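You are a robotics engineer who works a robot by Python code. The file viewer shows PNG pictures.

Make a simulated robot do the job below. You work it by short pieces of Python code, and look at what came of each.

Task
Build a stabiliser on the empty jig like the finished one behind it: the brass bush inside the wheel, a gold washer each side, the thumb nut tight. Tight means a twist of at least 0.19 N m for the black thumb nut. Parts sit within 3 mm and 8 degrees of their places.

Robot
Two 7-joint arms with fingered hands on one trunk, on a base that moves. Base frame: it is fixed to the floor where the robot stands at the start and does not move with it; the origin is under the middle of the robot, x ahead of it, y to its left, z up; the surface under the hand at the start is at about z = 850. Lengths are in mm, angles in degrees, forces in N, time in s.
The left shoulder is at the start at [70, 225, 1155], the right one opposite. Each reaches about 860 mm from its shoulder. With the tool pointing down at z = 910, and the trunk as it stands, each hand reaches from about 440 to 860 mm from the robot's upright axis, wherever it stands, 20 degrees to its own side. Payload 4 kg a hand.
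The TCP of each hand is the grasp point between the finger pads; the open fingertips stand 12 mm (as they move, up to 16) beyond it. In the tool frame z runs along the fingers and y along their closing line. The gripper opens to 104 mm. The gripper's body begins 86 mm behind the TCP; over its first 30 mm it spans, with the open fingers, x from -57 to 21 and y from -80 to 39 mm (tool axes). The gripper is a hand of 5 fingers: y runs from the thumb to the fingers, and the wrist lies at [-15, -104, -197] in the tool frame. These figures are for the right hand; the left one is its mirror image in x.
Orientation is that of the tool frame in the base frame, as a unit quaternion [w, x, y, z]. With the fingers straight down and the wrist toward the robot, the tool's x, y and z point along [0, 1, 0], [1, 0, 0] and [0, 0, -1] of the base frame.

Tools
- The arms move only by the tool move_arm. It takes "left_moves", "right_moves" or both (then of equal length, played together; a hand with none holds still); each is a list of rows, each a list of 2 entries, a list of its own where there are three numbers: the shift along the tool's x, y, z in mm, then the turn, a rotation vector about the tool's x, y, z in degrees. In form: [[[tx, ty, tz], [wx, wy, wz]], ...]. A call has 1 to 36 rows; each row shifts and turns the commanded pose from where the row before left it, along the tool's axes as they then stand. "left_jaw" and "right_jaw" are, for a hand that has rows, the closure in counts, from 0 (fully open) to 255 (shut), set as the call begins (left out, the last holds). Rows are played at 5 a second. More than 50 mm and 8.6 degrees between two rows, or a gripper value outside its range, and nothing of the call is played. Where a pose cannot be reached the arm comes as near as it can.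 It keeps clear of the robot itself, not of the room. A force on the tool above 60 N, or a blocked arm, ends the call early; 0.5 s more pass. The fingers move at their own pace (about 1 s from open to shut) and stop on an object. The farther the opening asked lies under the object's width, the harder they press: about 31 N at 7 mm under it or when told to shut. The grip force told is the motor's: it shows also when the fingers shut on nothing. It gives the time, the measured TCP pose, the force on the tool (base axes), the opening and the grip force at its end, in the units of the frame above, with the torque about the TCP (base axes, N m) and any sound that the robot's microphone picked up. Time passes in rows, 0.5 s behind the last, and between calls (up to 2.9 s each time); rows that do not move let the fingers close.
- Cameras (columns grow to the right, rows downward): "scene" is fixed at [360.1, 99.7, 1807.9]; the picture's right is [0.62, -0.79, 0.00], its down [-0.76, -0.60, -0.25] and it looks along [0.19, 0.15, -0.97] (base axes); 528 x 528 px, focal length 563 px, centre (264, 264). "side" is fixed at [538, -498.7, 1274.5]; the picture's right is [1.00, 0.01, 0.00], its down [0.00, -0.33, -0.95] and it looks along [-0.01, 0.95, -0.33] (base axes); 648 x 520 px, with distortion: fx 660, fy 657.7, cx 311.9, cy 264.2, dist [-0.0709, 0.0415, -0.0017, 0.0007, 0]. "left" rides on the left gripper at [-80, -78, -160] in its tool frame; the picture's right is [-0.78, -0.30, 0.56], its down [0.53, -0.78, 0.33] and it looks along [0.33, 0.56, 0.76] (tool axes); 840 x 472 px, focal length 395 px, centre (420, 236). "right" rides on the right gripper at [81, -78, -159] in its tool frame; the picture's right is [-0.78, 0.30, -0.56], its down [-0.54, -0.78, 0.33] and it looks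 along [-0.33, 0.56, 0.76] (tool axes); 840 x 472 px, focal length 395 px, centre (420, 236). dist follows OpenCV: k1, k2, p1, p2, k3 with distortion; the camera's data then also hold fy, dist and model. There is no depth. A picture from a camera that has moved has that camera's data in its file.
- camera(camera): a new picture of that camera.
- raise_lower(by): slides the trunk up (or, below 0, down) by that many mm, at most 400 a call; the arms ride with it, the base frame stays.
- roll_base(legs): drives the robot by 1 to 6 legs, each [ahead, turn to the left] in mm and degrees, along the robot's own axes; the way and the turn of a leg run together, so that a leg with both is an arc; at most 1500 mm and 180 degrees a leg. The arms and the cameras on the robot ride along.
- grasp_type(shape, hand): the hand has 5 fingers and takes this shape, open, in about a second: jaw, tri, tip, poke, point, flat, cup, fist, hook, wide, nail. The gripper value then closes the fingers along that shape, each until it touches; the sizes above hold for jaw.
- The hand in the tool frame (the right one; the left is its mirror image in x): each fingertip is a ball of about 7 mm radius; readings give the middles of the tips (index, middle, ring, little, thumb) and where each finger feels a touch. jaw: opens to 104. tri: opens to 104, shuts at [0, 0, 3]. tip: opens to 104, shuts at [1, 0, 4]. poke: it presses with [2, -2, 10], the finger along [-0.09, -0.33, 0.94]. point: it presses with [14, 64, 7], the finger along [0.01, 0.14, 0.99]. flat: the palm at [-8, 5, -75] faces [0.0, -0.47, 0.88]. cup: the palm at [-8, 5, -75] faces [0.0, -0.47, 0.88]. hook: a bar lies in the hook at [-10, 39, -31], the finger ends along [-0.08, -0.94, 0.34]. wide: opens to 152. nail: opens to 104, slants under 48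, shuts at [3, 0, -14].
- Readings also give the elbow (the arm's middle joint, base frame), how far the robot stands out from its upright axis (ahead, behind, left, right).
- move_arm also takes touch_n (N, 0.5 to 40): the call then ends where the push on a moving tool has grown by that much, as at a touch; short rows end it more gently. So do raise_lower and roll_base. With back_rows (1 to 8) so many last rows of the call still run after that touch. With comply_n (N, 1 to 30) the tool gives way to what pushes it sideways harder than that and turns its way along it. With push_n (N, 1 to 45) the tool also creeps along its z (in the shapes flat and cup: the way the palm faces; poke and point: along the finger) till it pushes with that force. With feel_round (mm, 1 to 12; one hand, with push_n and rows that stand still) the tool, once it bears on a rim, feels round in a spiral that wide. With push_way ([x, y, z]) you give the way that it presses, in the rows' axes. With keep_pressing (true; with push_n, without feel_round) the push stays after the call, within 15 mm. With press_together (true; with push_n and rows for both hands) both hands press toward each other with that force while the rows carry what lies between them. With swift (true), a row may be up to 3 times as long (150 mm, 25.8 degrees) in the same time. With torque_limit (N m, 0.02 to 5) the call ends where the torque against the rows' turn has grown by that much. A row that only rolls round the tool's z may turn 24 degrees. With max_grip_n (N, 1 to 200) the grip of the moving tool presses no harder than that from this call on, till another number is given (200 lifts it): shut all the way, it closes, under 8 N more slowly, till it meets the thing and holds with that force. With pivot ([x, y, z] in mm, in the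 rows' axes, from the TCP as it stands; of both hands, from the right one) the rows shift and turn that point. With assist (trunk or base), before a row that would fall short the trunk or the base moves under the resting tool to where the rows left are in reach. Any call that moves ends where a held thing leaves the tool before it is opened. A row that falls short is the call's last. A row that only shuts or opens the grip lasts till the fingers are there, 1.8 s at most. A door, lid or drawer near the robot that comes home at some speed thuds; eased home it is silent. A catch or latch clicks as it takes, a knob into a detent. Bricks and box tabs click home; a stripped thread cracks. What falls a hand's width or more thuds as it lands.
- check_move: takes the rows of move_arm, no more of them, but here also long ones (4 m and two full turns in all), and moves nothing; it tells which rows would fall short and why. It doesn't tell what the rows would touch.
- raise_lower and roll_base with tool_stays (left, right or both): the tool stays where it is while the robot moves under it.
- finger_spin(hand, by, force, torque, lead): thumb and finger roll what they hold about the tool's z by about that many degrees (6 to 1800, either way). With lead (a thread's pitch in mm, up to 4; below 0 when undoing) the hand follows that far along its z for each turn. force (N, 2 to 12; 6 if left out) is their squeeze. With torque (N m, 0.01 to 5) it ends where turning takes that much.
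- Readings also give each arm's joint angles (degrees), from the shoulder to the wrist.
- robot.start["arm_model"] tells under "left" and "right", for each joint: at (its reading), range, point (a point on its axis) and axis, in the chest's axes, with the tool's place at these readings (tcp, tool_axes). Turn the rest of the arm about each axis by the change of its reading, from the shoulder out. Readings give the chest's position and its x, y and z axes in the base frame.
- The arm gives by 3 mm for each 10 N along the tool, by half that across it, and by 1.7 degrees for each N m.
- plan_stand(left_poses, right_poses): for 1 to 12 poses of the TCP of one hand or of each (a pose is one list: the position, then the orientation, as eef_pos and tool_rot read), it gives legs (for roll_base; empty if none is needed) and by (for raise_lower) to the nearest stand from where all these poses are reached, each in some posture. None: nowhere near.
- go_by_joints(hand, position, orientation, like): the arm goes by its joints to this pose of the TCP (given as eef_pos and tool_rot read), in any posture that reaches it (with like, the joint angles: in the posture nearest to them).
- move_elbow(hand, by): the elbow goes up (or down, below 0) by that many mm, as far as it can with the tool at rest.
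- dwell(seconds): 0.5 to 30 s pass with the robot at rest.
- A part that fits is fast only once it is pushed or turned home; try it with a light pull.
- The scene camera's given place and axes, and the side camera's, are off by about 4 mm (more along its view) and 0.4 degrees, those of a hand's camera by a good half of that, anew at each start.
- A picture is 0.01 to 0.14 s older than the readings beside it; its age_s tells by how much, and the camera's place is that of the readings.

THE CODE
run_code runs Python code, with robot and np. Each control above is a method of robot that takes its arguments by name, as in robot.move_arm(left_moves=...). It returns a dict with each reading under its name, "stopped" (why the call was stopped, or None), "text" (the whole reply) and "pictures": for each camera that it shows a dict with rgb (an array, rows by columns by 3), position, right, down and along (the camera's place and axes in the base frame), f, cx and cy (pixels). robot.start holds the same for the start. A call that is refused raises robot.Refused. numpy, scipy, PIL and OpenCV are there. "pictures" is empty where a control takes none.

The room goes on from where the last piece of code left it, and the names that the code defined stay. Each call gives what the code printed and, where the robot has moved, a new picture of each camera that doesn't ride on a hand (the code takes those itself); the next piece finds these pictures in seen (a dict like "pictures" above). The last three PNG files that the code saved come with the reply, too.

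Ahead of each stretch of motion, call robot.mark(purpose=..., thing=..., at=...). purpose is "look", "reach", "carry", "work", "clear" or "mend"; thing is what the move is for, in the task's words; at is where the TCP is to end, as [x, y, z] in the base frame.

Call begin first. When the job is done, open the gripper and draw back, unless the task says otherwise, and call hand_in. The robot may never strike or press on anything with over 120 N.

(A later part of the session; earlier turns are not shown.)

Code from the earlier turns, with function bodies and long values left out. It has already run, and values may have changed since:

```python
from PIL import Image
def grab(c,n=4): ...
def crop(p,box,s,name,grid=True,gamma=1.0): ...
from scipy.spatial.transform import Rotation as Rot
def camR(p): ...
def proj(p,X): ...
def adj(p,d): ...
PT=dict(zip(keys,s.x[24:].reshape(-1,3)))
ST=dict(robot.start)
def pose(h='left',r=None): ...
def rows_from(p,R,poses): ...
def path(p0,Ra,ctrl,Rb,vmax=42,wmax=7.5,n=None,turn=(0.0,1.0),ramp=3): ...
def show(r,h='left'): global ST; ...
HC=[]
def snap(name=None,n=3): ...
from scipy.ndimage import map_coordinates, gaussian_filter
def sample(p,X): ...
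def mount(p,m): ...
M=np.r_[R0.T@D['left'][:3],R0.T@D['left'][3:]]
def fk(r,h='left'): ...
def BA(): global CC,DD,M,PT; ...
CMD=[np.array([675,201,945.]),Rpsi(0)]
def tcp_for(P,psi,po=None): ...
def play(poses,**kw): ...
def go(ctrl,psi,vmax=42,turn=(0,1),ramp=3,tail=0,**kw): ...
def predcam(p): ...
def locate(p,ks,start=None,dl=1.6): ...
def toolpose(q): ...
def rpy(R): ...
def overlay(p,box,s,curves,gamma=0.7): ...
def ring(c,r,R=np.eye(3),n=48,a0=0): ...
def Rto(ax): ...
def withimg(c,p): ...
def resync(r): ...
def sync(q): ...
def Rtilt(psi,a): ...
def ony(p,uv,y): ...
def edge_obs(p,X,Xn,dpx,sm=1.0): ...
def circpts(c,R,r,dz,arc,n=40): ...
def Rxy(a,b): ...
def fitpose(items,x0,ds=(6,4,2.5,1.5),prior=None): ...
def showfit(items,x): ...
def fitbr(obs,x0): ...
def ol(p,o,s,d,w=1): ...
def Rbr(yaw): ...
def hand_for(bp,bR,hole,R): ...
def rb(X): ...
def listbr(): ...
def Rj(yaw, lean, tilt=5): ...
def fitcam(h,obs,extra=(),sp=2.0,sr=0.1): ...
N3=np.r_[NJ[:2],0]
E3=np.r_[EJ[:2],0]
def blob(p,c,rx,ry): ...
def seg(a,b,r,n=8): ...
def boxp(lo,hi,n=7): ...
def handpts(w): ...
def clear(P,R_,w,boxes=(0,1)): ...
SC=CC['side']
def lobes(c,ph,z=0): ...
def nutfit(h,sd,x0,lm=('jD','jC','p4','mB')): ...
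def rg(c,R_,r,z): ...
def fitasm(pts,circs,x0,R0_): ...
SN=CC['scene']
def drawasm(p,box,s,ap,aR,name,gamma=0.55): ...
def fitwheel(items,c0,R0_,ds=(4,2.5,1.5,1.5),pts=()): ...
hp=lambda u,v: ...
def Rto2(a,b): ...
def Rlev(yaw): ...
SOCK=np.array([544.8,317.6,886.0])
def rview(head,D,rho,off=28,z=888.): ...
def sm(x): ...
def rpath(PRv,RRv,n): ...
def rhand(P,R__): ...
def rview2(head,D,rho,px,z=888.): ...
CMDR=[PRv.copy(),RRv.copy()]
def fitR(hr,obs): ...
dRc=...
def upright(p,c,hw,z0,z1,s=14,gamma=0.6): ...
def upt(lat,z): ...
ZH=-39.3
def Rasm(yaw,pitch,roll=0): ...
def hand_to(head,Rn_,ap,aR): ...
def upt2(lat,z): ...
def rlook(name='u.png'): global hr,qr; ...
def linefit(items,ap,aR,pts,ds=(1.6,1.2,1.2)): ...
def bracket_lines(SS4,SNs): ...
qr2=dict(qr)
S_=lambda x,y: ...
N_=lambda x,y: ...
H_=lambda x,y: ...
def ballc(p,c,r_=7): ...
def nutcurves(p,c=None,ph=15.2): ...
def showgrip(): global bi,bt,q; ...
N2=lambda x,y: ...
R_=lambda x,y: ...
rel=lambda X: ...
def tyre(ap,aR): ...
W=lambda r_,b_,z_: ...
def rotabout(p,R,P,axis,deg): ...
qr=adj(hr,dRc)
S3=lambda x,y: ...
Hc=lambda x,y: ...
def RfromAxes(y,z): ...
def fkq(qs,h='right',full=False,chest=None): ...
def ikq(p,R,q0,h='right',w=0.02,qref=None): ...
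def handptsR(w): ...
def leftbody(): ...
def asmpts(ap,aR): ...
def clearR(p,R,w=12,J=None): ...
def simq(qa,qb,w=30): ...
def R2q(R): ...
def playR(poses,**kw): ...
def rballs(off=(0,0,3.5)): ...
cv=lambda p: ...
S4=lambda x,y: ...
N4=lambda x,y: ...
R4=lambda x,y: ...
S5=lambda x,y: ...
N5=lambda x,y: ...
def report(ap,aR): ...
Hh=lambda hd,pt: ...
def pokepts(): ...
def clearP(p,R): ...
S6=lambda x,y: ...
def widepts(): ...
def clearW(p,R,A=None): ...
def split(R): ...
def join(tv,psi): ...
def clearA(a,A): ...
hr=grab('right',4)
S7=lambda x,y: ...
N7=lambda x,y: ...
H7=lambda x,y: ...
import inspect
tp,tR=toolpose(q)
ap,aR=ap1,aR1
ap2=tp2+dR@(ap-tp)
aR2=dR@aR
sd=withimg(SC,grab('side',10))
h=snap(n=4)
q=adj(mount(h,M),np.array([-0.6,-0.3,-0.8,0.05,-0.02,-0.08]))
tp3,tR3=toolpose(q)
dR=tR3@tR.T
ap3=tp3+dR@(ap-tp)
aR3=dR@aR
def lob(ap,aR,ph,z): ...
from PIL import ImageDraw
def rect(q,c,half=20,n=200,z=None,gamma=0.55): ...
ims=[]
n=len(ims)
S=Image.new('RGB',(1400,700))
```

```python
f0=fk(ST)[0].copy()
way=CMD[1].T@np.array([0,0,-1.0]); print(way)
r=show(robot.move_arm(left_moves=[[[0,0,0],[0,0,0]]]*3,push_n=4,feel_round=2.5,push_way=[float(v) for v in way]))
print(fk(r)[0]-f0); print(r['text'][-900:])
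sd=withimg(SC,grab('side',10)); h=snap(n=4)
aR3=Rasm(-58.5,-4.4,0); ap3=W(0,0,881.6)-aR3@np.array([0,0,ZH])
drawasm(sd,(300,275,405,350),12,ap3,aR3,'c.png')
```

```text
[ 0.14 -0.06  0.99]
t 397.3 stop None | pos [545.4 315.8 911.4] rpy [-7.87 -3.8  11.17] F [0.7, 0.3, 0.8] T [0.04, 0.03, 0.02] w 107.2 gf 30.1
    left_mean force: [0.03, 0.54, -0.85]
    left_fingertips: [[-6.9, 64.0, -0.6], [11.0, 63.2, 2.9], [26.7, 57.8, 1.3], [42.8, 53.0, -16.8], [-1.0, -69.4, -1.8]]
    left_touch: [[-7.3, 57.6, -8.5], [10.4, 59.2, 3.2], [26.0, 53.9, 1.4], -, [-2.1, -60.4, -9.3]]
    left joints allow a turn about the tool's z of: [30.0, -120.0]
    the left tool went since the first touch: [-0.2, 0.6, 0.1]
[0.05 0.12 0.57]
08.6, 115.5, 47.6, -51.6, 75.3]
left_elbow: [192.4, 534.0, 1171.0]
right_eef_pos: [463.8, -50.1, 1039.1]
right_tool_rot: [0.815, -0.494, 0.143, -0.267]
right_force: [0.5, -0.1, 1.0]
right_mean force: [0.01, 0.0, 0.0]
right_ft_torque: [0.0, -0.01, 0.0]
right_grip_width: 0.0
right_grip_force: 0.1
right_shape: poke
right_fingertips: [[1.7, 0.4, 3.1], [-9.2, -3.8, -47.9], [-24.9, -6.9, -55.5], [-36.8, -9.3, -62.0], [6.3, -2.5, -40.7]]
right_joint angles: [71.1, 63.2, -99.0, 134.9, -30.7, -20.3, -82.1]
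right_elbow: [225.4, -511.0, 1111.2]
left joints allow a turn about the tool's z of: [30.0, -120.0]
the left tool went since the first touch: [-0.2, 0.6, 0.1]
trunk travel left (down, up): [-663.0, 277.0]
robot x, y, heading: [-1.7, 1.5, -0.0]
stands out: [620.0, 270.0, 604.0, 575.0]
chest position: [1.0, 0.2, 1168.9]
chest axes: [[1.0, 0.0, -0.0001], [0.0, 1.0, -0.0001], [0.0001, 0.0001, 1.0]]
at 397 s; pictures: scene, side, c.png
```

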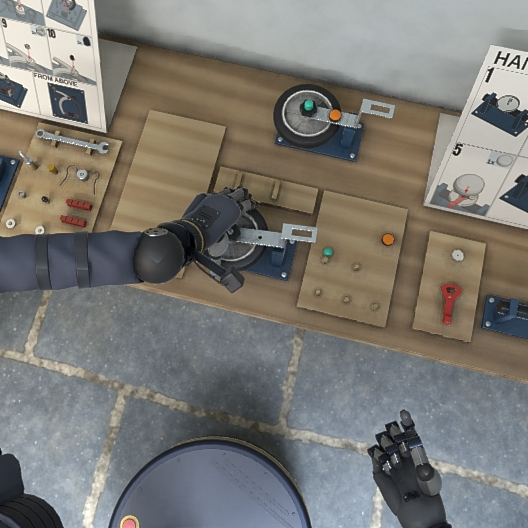

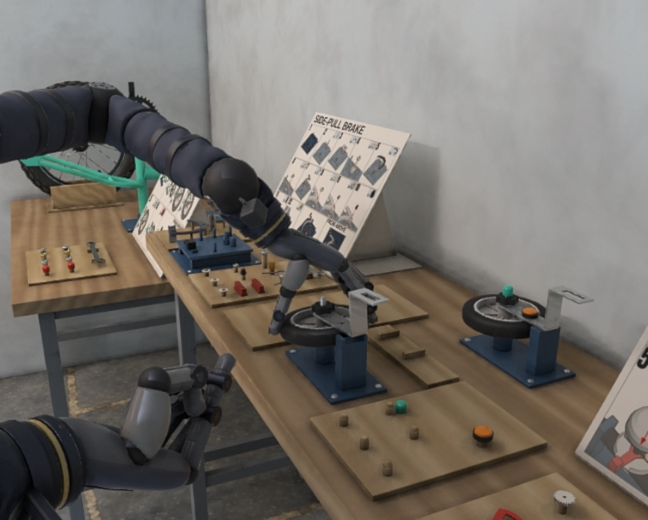

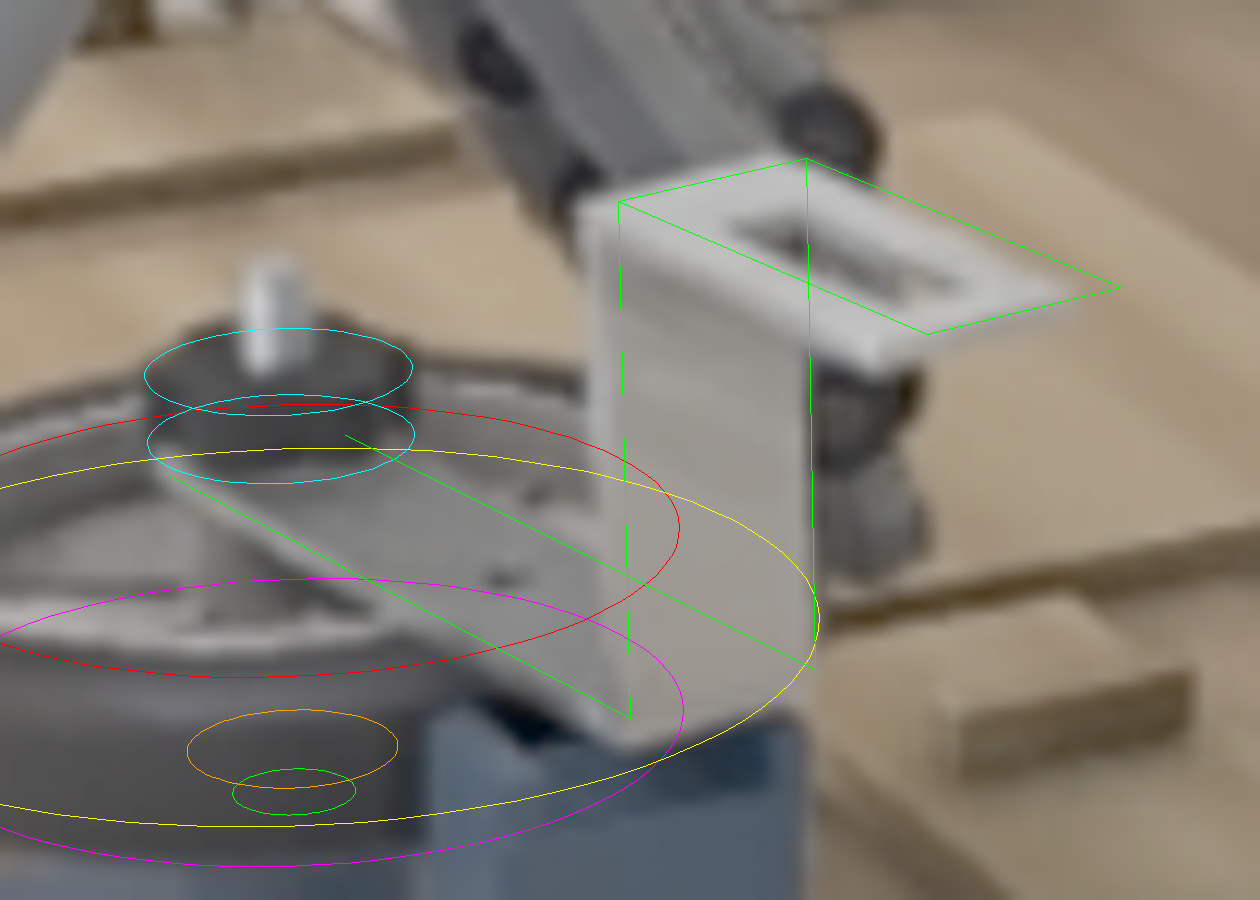

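```python
RC=np.array([[-0.78,0.30,-0.56],[-0.54,-0.78,0.33],[-0.33,0.56,0.76]]).T
hr=grab('right',1); pr,Rr=pose('right')
CAMR_R=Rr.T@camR(hr); CAMT_R=Rr.T@(hr['position']-pr); print(CAMR_R,CAMT_R,pr)
qq=adj(qr2,-dRc); Rl=camR(qq)@CAMR_R.T; Pl=qq['position']-Rl@CAMT_R
print(Pl,rel(Pl),Rl,dRc, np.degrees(Rot.from_matrix(CMDR[1].T@Rl).magnitude()))
ps=path(CMDR[0],CMDR[1],[np.array([380,-20,1000.]),Pl],Rl); print(len(ps))
print([ (np.round(rel(p_),0)) for p_,_ in ps])
print(robot.check_move(right_moves=rows_from(CMDR[0],CMDR[1],ps))['text'][:600])
```

```text
[[-0.78 -0.53 -0.33]
 [ 0.29 -0.78  0.56]
 [-0.56  0.33  0.76]] [  82.28  -80.74 -160.31] [ 463.8  -50.1 1039.1]
[389.72 207.02 759.4 ] [  36.01 -187.03  759.4 ] [[-0.76  0.62  0.22]
 [ 0.61  0.79 -0.11]
 [-0.25  0.05 -0.97]] [1.73 1.96 1.82 0.32 0.49 0.12] 171.00920146420492
26
[array([ 298., -230., 1034.]), array([ 291., -236., 1030.]), array([ 281., -242., 1022.]), array([ 268., -247., 1011.]), array([ 255., -250., 1000.]), array([ 243., -251.,  989.]), array([ 231., -252.,  977.]), array([ 219., -251.,  965.]), array([ 207., -250.,  953.]), array([ 195., -248.,  940.]), array([ 184., -245.,  928.]), array([ 172., -242.,  916.]), array([ 161., -239.,  903.]), array([ 150., -236.,  891.]), array([ 139., -232.,  878.]), array([ 128., -228.,  866.]), array([ 117., -224.,  854.]), array([ 106., -220.,  841.]), array([  95., -215.,  829.]), array([  84., -210.,  816.]), array([  74., -205.,  804.]), array([  63., -201.,  792.]), array([  53., -195.,  779.]), array([  44., -191.,  768.]), array([  38., -188.,  762.]), array([  36., -187.,  759.])]
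every row is in reach
right fingertips at the last pose, as now bent (base frame): [[391.0, 208.0, 761.0], [386.0, 204.0, 811.0], [394.0, 192.0, 824.0], [401.0, 184.0, 833.0], [377.0, 213.0, 802.0]]
at 397 s; pictures: scene, side
```

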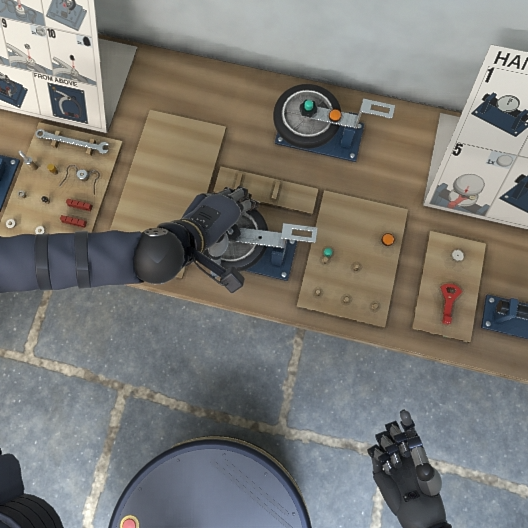

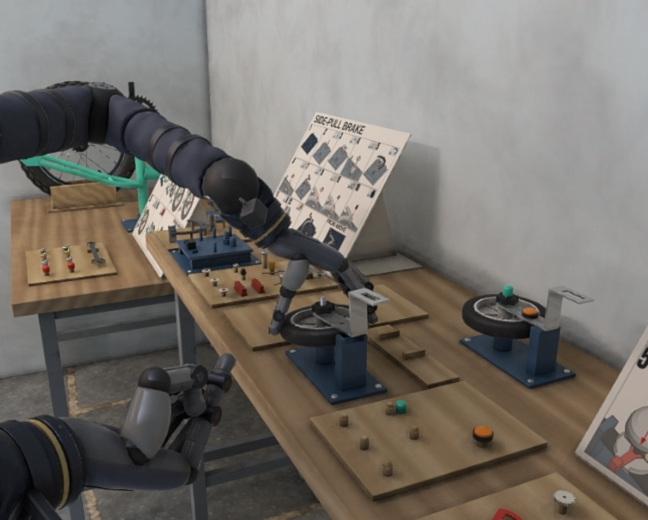

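```python
cands=[]
for yaw in (0,-10,-20,-30):
  for pit in (0,8):
    Rn_=Rot.from_euler('z',yaw,degrees=True).as_matrix()@Rot.from_euler('x',pit,degrees=True).as_matrix()@CMDR[1]
    for hdg in (35,45,55):
      for D in (240,280):
        C=SOCK-D*np.array([np.cos(np.radians(hdg)),np.sin(np.radians(hdg)),0]); C[2]=890
        P=C-Rn_@CAMT_R; Rc=Rn_@CAMR_R; d=Rc.T@(SOCK-C); uv=np.array([420,236])+395*d[:2]/d[2]
        if not(40<uv[0]<460 and 35<uv[1]<200): continue
        pts=np.array([[x,y,z] for x in(-58,23) for y in(-55,41) for z in(-129,10)])@Rn_.T+P
        bm=max(rel(x)[1] for x in pts)
        if bm>-105: continue
        ps=path(CMDR[0],CMDR[1],[P],Rn_)
        t=robot.check_move(right_moves=rows_from(CMDR[0],CMDR[1],ps))['text'].split('\n')[0][:110]
        print(yaw,pit,hdg,D,np.round(P),np.round(uv),round(bm),len(ps),t); cands.append((yaw,pit,hdg,D,P,Rn_))
```

```text
0 0 35 280 [351. 351. 892.] [119.  97.] -126 14 right hand would fall short: row 14 (row 14: the arm would meet the robot's body; short by 8.0 mm and 0.0 degr
0 0 45 280 [382. 314. 892.] [205. 155.] -113 13 every row is in reach
0 8 35 280 [351. 349. 919.] [143.  63.] -125 14 right hand would fall short: row 14 (row 14: the arm would meet the robot's body; short by 7.0 mm and 0.0 degr
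0 8 45 280 [382. 312. 919.] [230. 117.] -112 13 every row is in reach
at 397 s; pictures: scene, side
```

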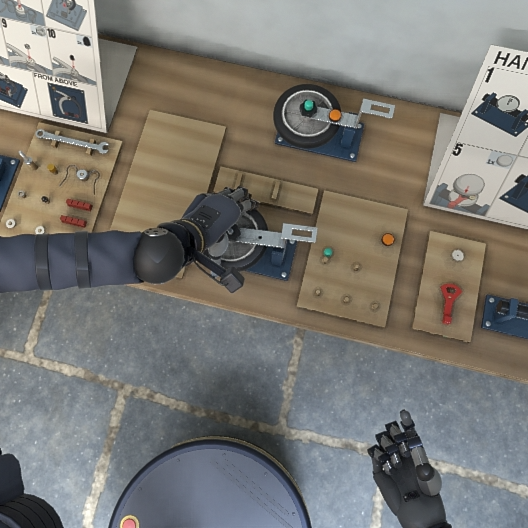

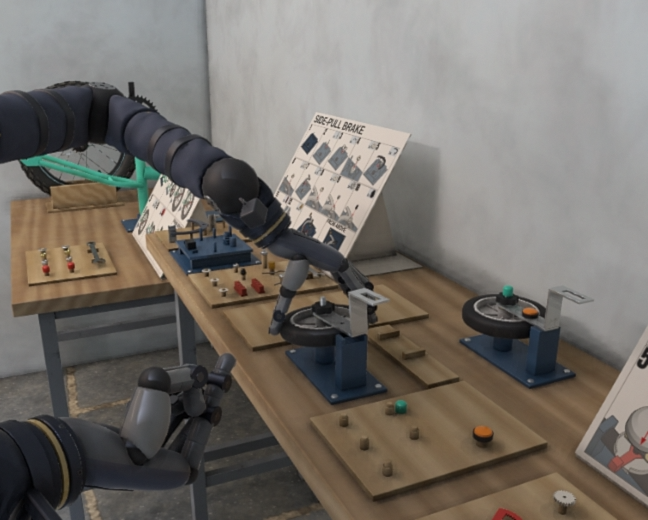

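```python
hdg=42;D=280
C=SOCK-D*np.array([np.cos(np.radians(hdg)),np.sin(np.radians(hdg)),0]); C[2]=887
P=C-CMDR[1]@CAMT_R
ps=path(CMDR[0],CMDR[1],[np.array([400,120,960.]),P],CMDR[1]); print(P,len(ps))
t=robot.check_move(right_moves=rows_from(CMDR[0],CMDR[1],ps))['text'].split('\n')[0]; print(t)
if t.startswith('every'):
    robot.mark(purpose='look',thing='bolt head in the jig socket, under the wheel',at=[float(v) for v in P])
    r=playR(ps+[ps[-1]]*2)
    print(fk(r)[0]-f0)
    hr=grab('right',12); print(hr['position'])
    Image.fromarray(hr['rgb']).save('a.png')
    im,a,_,_=upright(hr,SOCK,25,870,905,s=24,gamma=0.7); im.save('b.png')
```

```text
[372.3  324.46 888.63] 13
every row is in reach
t 400.5 stop None | pos [375.8 324.6 893.4] rpy [176.27  61.83  51.49] F [-0.1, 0.7, 0.6] T [0.01, -0.04, 0.0] w 0.0 gf 0.1
    right_mean force: [0.15, 0.06, -0.1]
    right_fingertips: [[1.7, 0.4, 3.1], [-9.2, -3.8, -47.9], [-24.9, -6.9, -55.5], [-36.8, -9.3, -62.0], [6.3, -2.5, -40.7]]
    right joints allow a turn about the tool's z of: [80.0, -10.0]
   cmdR [372.3  324.46 888.63] left F [-0.2, -0.3, 0.0] [0.0, 0.54, 0.27]
[-0.15  0.32  0.15]
[339.3 131.4 889. ]
at 401 s; pictures: scene, side, a.png, b.png
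```

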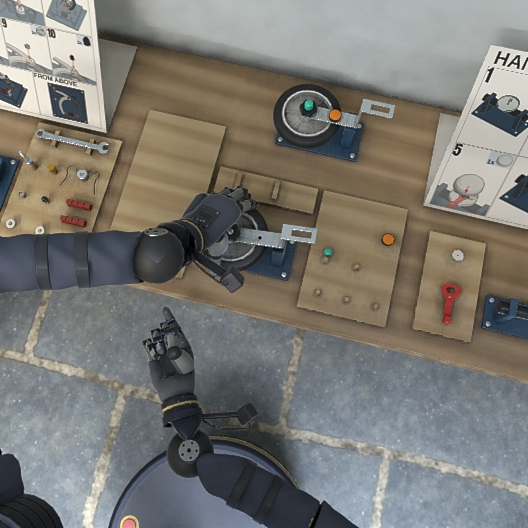

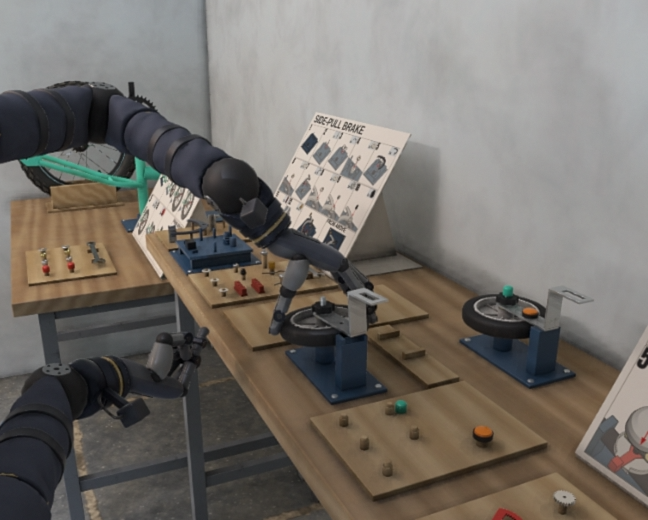

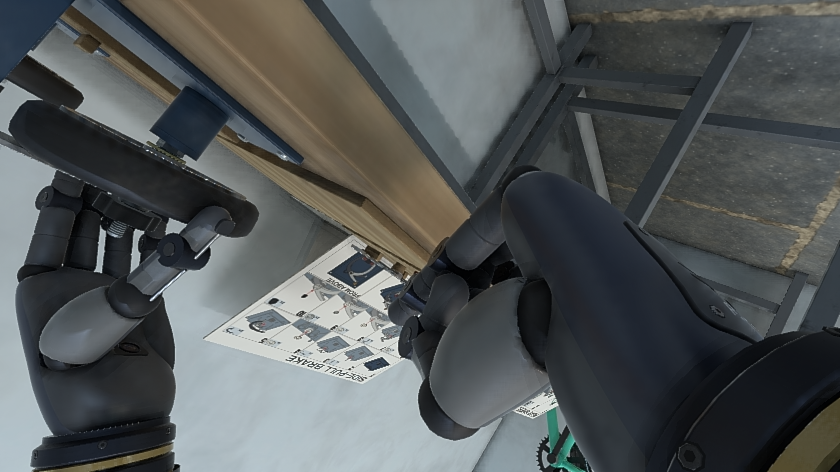

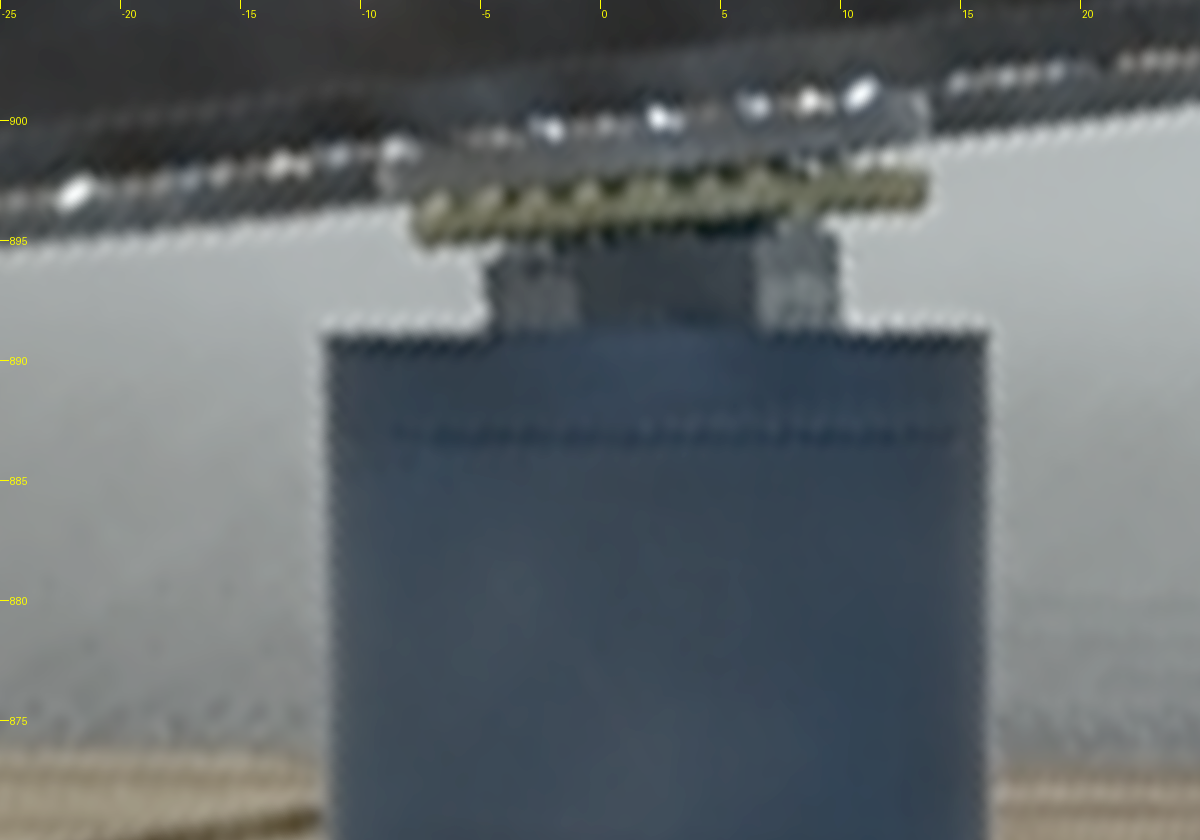

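```python
def facets(hr,zlo,zhi,name='b.png'):
    im,a,_,_=upright(hr,SOCK,25,880,905,s=24,gamma=0.7); im.save(name)
    g=a.astype(float).mean(2); x=(np.arange(g.shape[1])+.5)/24-25
    def edges(z0,z1,th):
        row=g[int((905-z1)*24):int((905-z0)*24)].mean(0); d=np.gradient(gaussian_filter(row,4))
        i=[k for k in range(1,len(d)-1) if abs(d[k])>th and abs(d[k])>=abs(d[k-1]) and abs(d[k])>abs(d[k+1])]
        return [(round(x[k],2),round(d[k],1)) for k in i]
    print('post',edges(888,890,1.5)); print('head',edges(zlo,zhi,0.45))
facets(hr,891.8,893.6)
h=snap(n=4)
q=adj(mount(h,M),np.array([-0.5,-0.3,-0.8,0.05,-0.02,-0.08]))
crop(q,(340,20,620,430),3,'a.png',gamma=0.55)
sn=withimg(SN,grab('scene',6)); sd=withimg(SC,grab('side',10))
crop(sd,(300,275,405,350),12,'c.png',gamma=0.6)
```

```text
post [(np.float64(-11.44), np.float64(-5.2)), (np.float64(16.15), np.float64(5.6))]
head [(np.float64(-5.6), np.float64(0.7)), (np.float64(-4.77), np.float64(-6.7)), (np.float64(-3.94), np.float64(0.9)), (np.float64(-0.98), np.float64(-1.7)), (np.float64(6.6), np.float64(3.3)), (np.float64(7.52), np.float64(-0.9)), (np.float64(8.15), np.float64(0.8)), (np.float64(9.31), np.float64(-1.2)), (np.float64(10.02), np.float64(5.6)), (np.float64(10.85), np.float64(-0.7))]
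at 401 s; pictures: b.png, a.png, c.png
```

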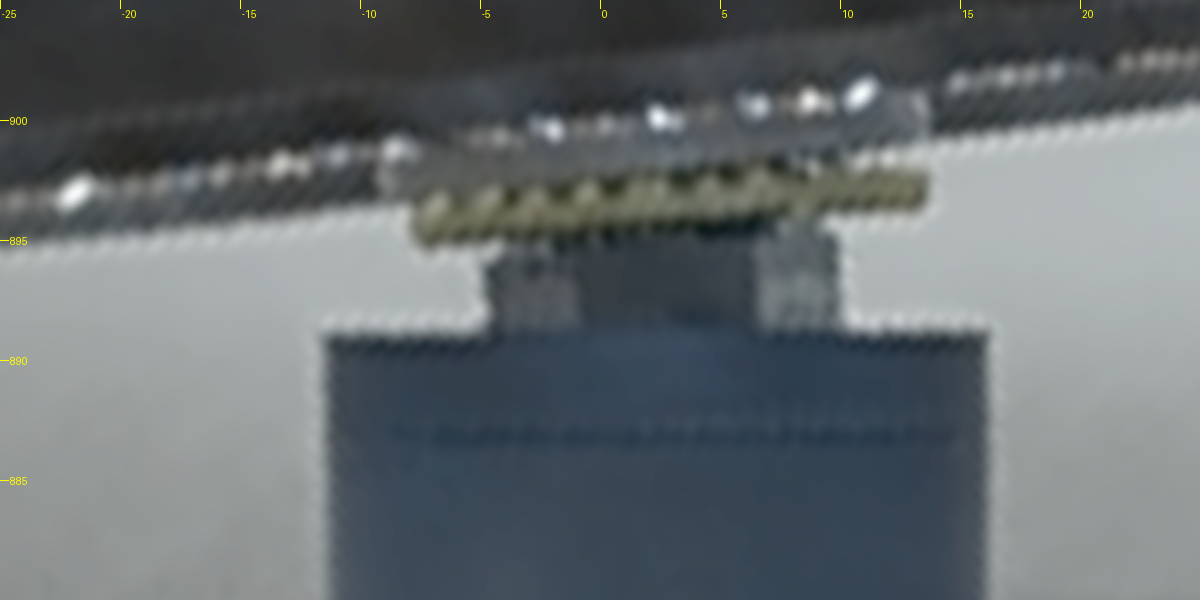

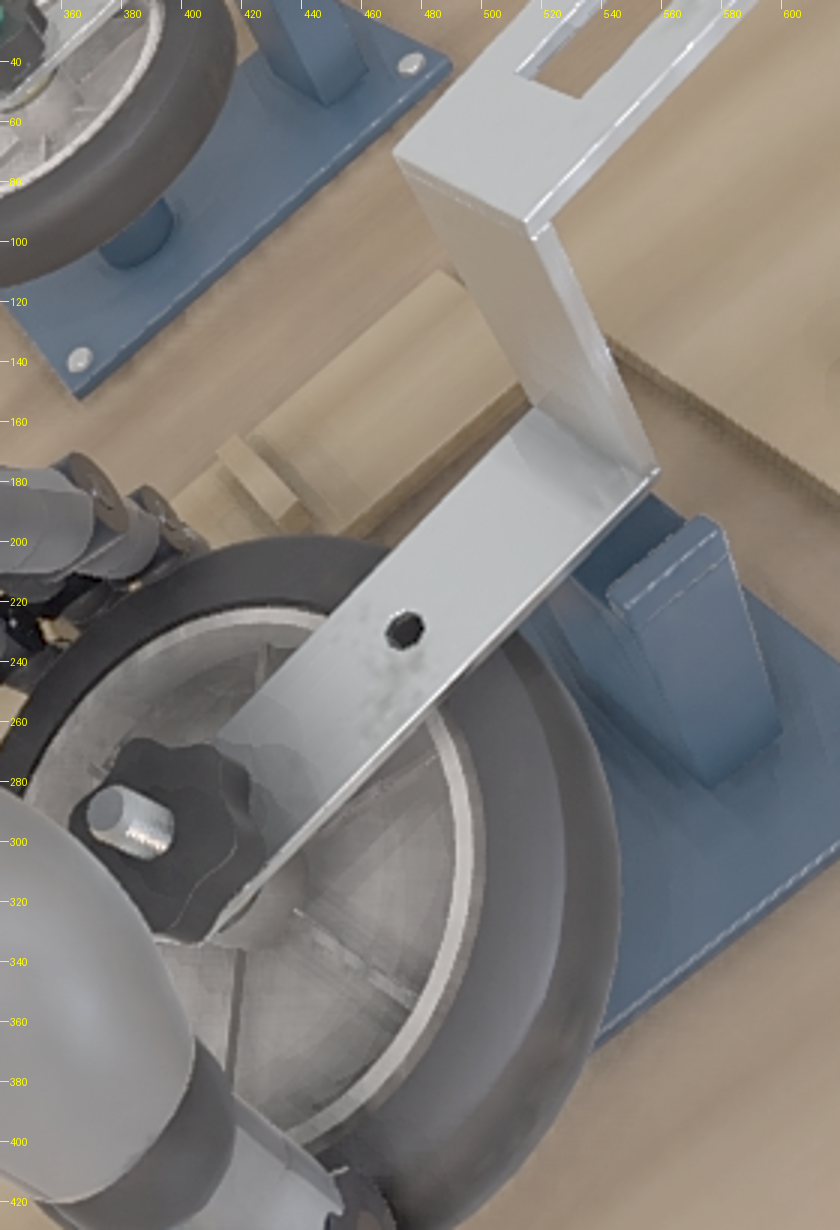

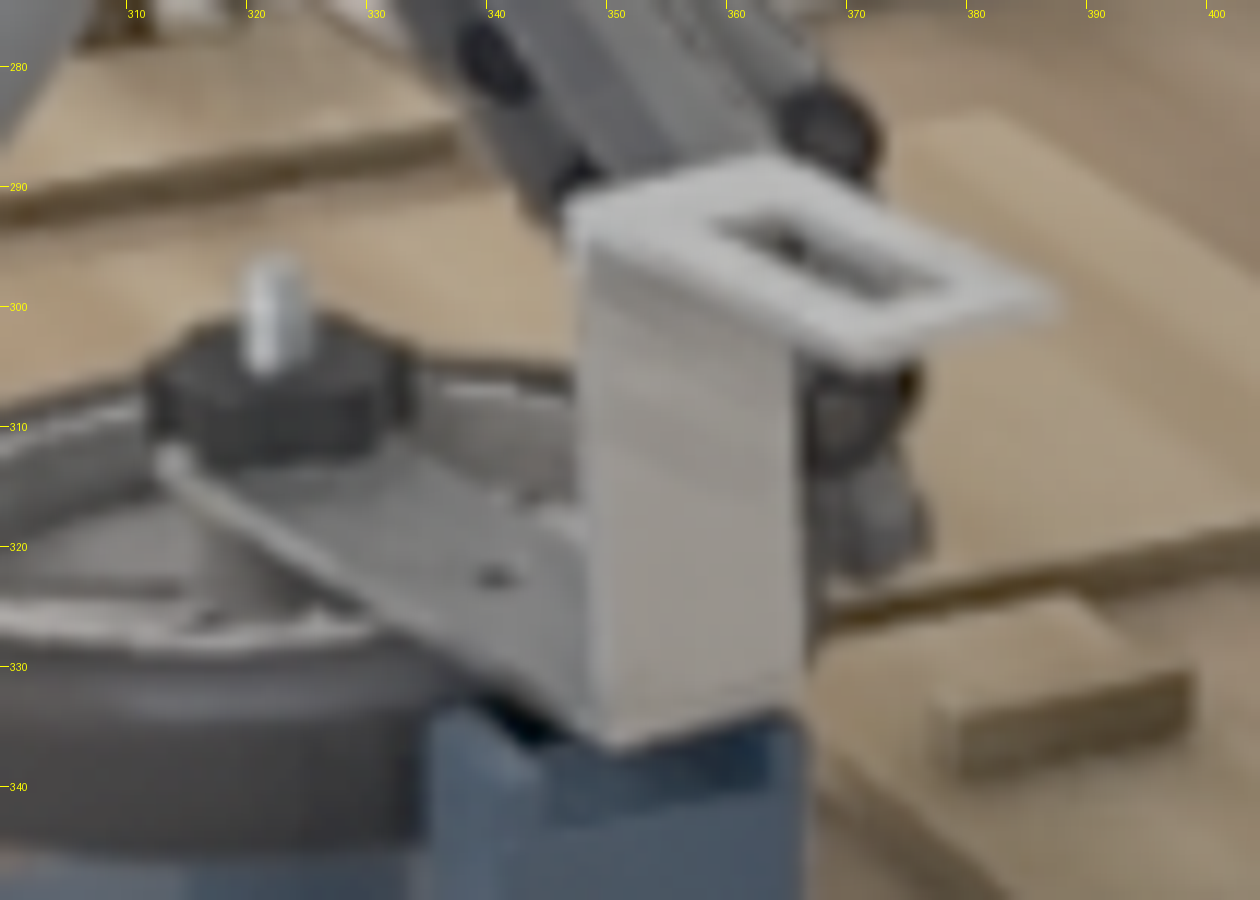

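```python
A=lambda X,Y: np.array([340+X/3-0.5,20+Y/3-0.5]); Sx=lambda X,Y: np.array([300+X/12-0.5-0.3,275+Y/12-0.5])
q=fitcam(h,[(PT['mB'],A(80,358)),(PT['mD'],A(412,64))]+[(PT[k],v) for k,v in locate(h,['jD'],start=q,dl=2.0)['obs'].items()])
pts=[(q,'tBL',A(394,152),1),(q,'tFL',A(523,219),1),(q,'iB',A(534,406),.7),(q,'iF',A(645,472),.7),(q,'S',A(405,630),1),(q,(0,0,22.1),A(106,808),1),
     (sd,'tFL',Sx(575,210),1),(sd,'tBL',Sx(765,160),1),(sd,'tFR',Sx(872,343),1),(sd,'tBR',Sx(1060,294),1),(sd,(0,0,22.1),Sx(274,268),1)]
ap,aR=fitasm(pts,[],ap2,aR2); report(ap,aR)
tp,tR=toolpose(q); print(tp,rpy(tR),CMD[0],rpy(CMD[1]))
```

```text
jD [-0.19 -1.35] 0.06;
  d [-0.43  1.08 -0.24  0.01  0.01  0.  ] res 0.03253733075536047 tcp [543.57 317.01 910.84] cmd [544.78 317.36 906.49]
d [-0.01  1.04 -1.26 -0.    0.03  0.02] res [-0.2  0.4  0.3 -0.1 -0.1 -0.1]
hole [543.76 320.05 922.09] ZYX [-61.33  -4.4    2.39] axis [-0.07  0.05  1.  ] res [-0.8 -0.9  0.3  0.1  0.3 -0.3  0.2  1.4 -0.1 -0.5 -0.2  1.3  0.1  0.   0.6  0.2 -0.9  0.5  0.4  0.2  0.8  0.9]
nut [543.2 320.4 929.4] [ -3.2  -0.3 929.4]
headbot [546.6 318.2 882.9] [  0.2   1.9 882.9]
washer [546.3 318.4 888.2] [ -0.2   1.7 888.2]
wheelc [545.2 319.1 903.2] [ -1.3   1.  903.2]
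bolttop [542.1 321.1 944.1] [ -4.3  -1.  944.1]
footF [576.9 235.6 925.5] [ 87.9  -5.  925.5]
footB [597.2 246.8 926.5] [ 86.2  18.1 926.5]
tabend [617.  205.7 986.1] [131.8  19.  986.1]
com [552.6 304.7 913.4] [ 15.    1.7 913.4]
low [-44.3  -26.09 887.66] high [ 41.78  28.02 918.66] rmax [ 59.8    1.17 904.66]
pillar gap 10.202155396932099 [ 59.8    1.17 904.66]
axis rb [-0.07 -0.05  1.  ] tilt 4.734907184433555 x [0.99 0.07 0.08]
[544.63 317.14 910.19] [-7.83 -3.83 11.14] [544.78 317.36 906.49] [-7.81 -3.57 11.08]
at 401 s; pictures: none, as the robot has not moved
```

```python
CMD[0],CMD[1]=tp.copy(),tR.copy()
aR=Rasm(-61.3,-4.3,0.8); ap=W(0.3,0,883.3)-aR@np.array([0,0,ZH])
Rn=Rasm(-78,-4.2,0)
P0=CMD[0]+np.array([0,0,4.0])
P1,R1=hand_to(W(0.1,0,887.8),Rn,ap,aR); print(P1,rpy(R1))
robot.mark(purpose='mend',thing='bolt head back into the jig socket',at=[float(v) for v in P1])
ps=[(CMD[0]+np.array([0,0,2.0]),CMD[1]),(P0,CMD[1])]+path(P0,CMD[1],[P1],R1,vmax=3,wmax=4.0)
print(len(ps)); f0=fk(ST)[0].copy()
r=play(ps+[ps[-1]]*2)
ap,aR=W(0.1,0,887.8)-Rn@np.array([0,0,ZH]),Rn
hr=grab('right',12); facets(hr,894.2,896.2)
sd=withimg(SC,grab('side',10)); drawasm(sd,(290,275,395,350),12,ap,aR,'c.png')
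```

```text
[544.88 317.44 914.69] [-7.98 -3.04 -5.61]
9
t 402.9 stop None | pos [545.5 315.9 914.5] rpy [-8.07 -2.91 -5.49] F [-0.5, -0.5, -3.9] T [0.03, 0.0, -0.02] w 107.0 gf 30.2
    left_mean force: [-0.1, 0.08, -3.25]
    left_fingertips: [[-6.9, 64.0, -0.6], [11.0, 63.2, 2.9], [27.7, 58.4, 1.3], [42.8, 53.0, -16.8], [-1.0, -69.4, -1.8]]
    left_touch: [[-6.8, 58.1, -8.9], [10.3, 58.6, 2.7], [24.9, 54.6, 0.5], -, [-2.1, -60.9, -9.4]]
    left joints allow a turn about the tool's z of: [190.0, -140.0]
   cmd [544.88 317.44 914.69] fk [545.48 315.19 914.54]
post [(np.float64(-11.35), np.float64(-4.4)), (np.float64(16.23), np.float64(5.0))]
head [(np.float64(-24.23), np.float64(0.5)), (np.float64(-4.73), np.float64(0.5)), (np.float64(-3.9), np.float64(-4.0)), (np.float64(-3.15), np.float64(1.0)), (np.float64(-2.27), np.float64(-3.1)), (np.float64(3.69), np.float64(0.5)), (np.float64(4.98), np.float64(1.8)), (np.float64(9.56), np.float64(-0.7)), (np.float64(10.35), np.float64(5.0))]
at 403 s; pictures: scene, side, b.png, c.png
```

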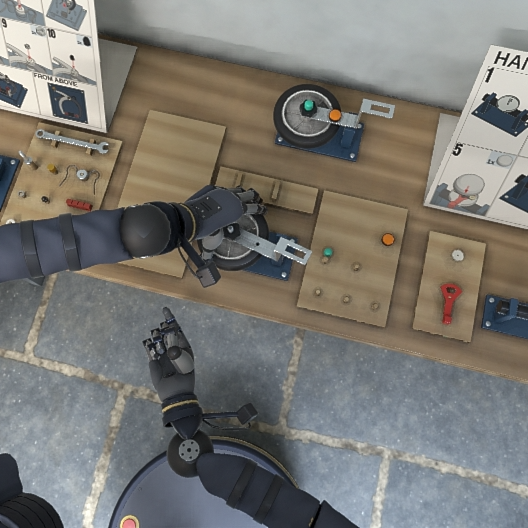

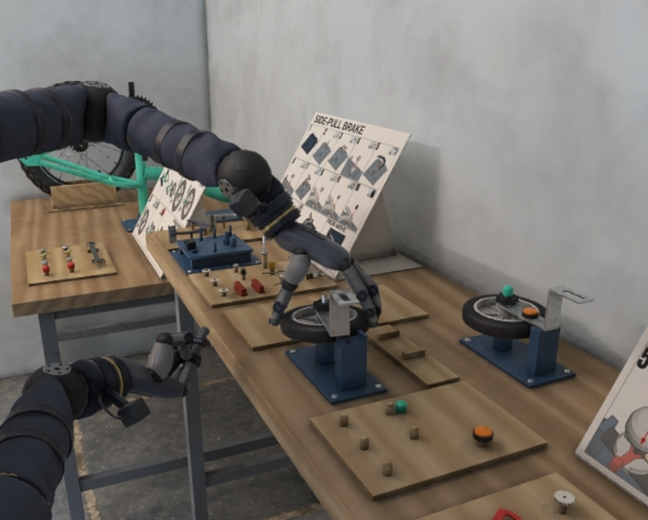

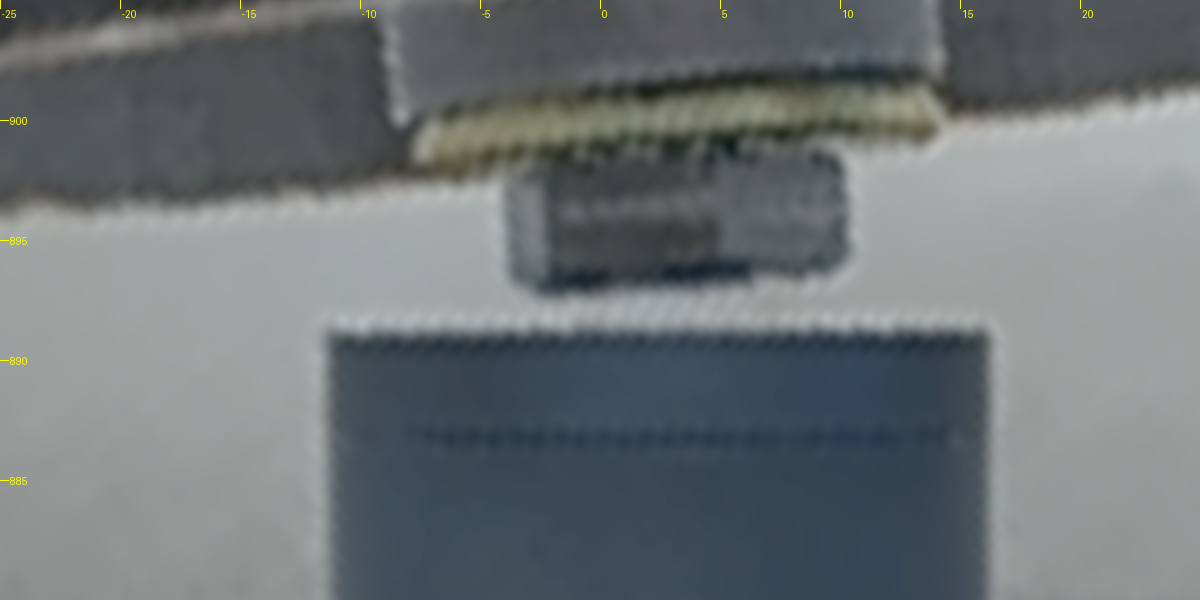

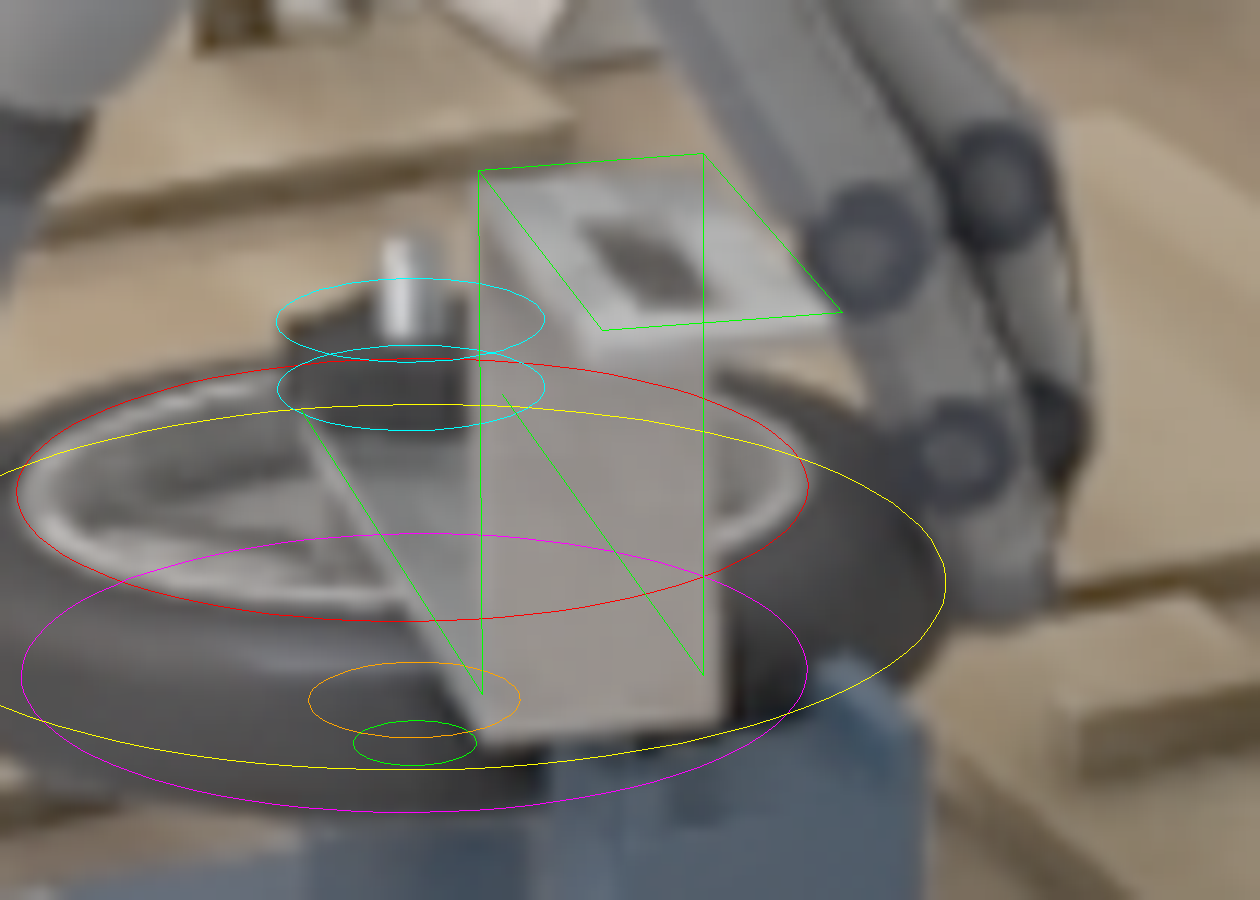

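```python
P=CMD[0]+np.array([0.4,1.4,0]); f0=fk(ST)[0].copy()
ps=[(P+np.array([0,0,-0.5]),CMD[1]),(P+np.array([0,0,-1.2]),CMD[1])]+[(P+np.array([0,0,-1.2-1.0*(i+1)]),CMD[1]) for i in range(7)]
r=play(ps+[ps[-1]]*2,touch_n=4.5); print(fk(r)[0]-f0)
hr=grab('right',12); facets(hr,891.6,892.6)
aR=Rasm(-78,-4.2,0); ap=W(0,0,881.6)-aR@np.array([0,0,ZH])
sd=withimg(SC,grab('side',10)); drawasm(sd,(290,275,395,350),12,ap,aR,'c.png')
```

```text
t 405.6 stop stopped in row 11 (left hand): the force on the tool changed by as much as was asked; the commanded pose now lies on the row's line, as far along as the tool got | pos [544.6 317.6 908.5] rpy [-8.07 -2.74 -5.41] F [0.1, -1.3, -0.7] T [0.02, 0.04, -0.02] w 107.0 gf 29.5
    left_mean force: [-0.32, 0.26, 0.76]
    left_fingertips: [[-6.0, 64.3, -0.2], [11.0, 63.2, 2.9], [27.7, 58.4, 1.3], [42.8, 53.0, -16.8], [-2.3, -68.8, -2.2]]
    left_touch: [[-6.9, 57.8, -9.1], [10.0, 58.9, 3.3], [25.5, 53.8, 1.2], -, [-1.9, -62.6, -8.8]]
    left joints allow a turn about the tool's z of: [10.0, -150.0]
    stopped in row 11 (left hand): the force on the tool changed by as much as was asked; the commanded pose now lies on the row's line, as far along as the tool got
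   cmd [545.28 318.84 906.49] fk [545.29 316.72 908.98]
[-0.19  1.52 -5.56]
post [(np.float64(-11.4), np.float64(-4.8)), (np.float64(16.19), np.float64(5.0))]
head [(np.float64(-24.52), np.float64(-0.5)), (np.float64(-9.15), np.float64(1.9)), (np.float64(-7.44), np.float64(-1.8)), (np.float64(-6.98), np.float64(-1.6)), (np.float64(-6.27), np.float64(1.3)), (np.float64(-5.56), np.float64(2.3)), (np.float64(-4.9), np.float64(-2.1)), (np.float64(-3.52), np.float64(1.3)), (np.float64(-2.81), np.float64(-2.4)), (np.float64(-1.9), np.float64(-1.0)), (np.float64(-1.23), np.float64(0.8)), (np.float64(-0.19), np.float64(0.7)), (np.float64(0.35), np.float64(-1.1)), (np.float64(9.35), np.float64(7.3)), (np.float64(10.23), np.float64(-0.7))]
at 406 s; pictures: scene, side, b.png, c.png
```

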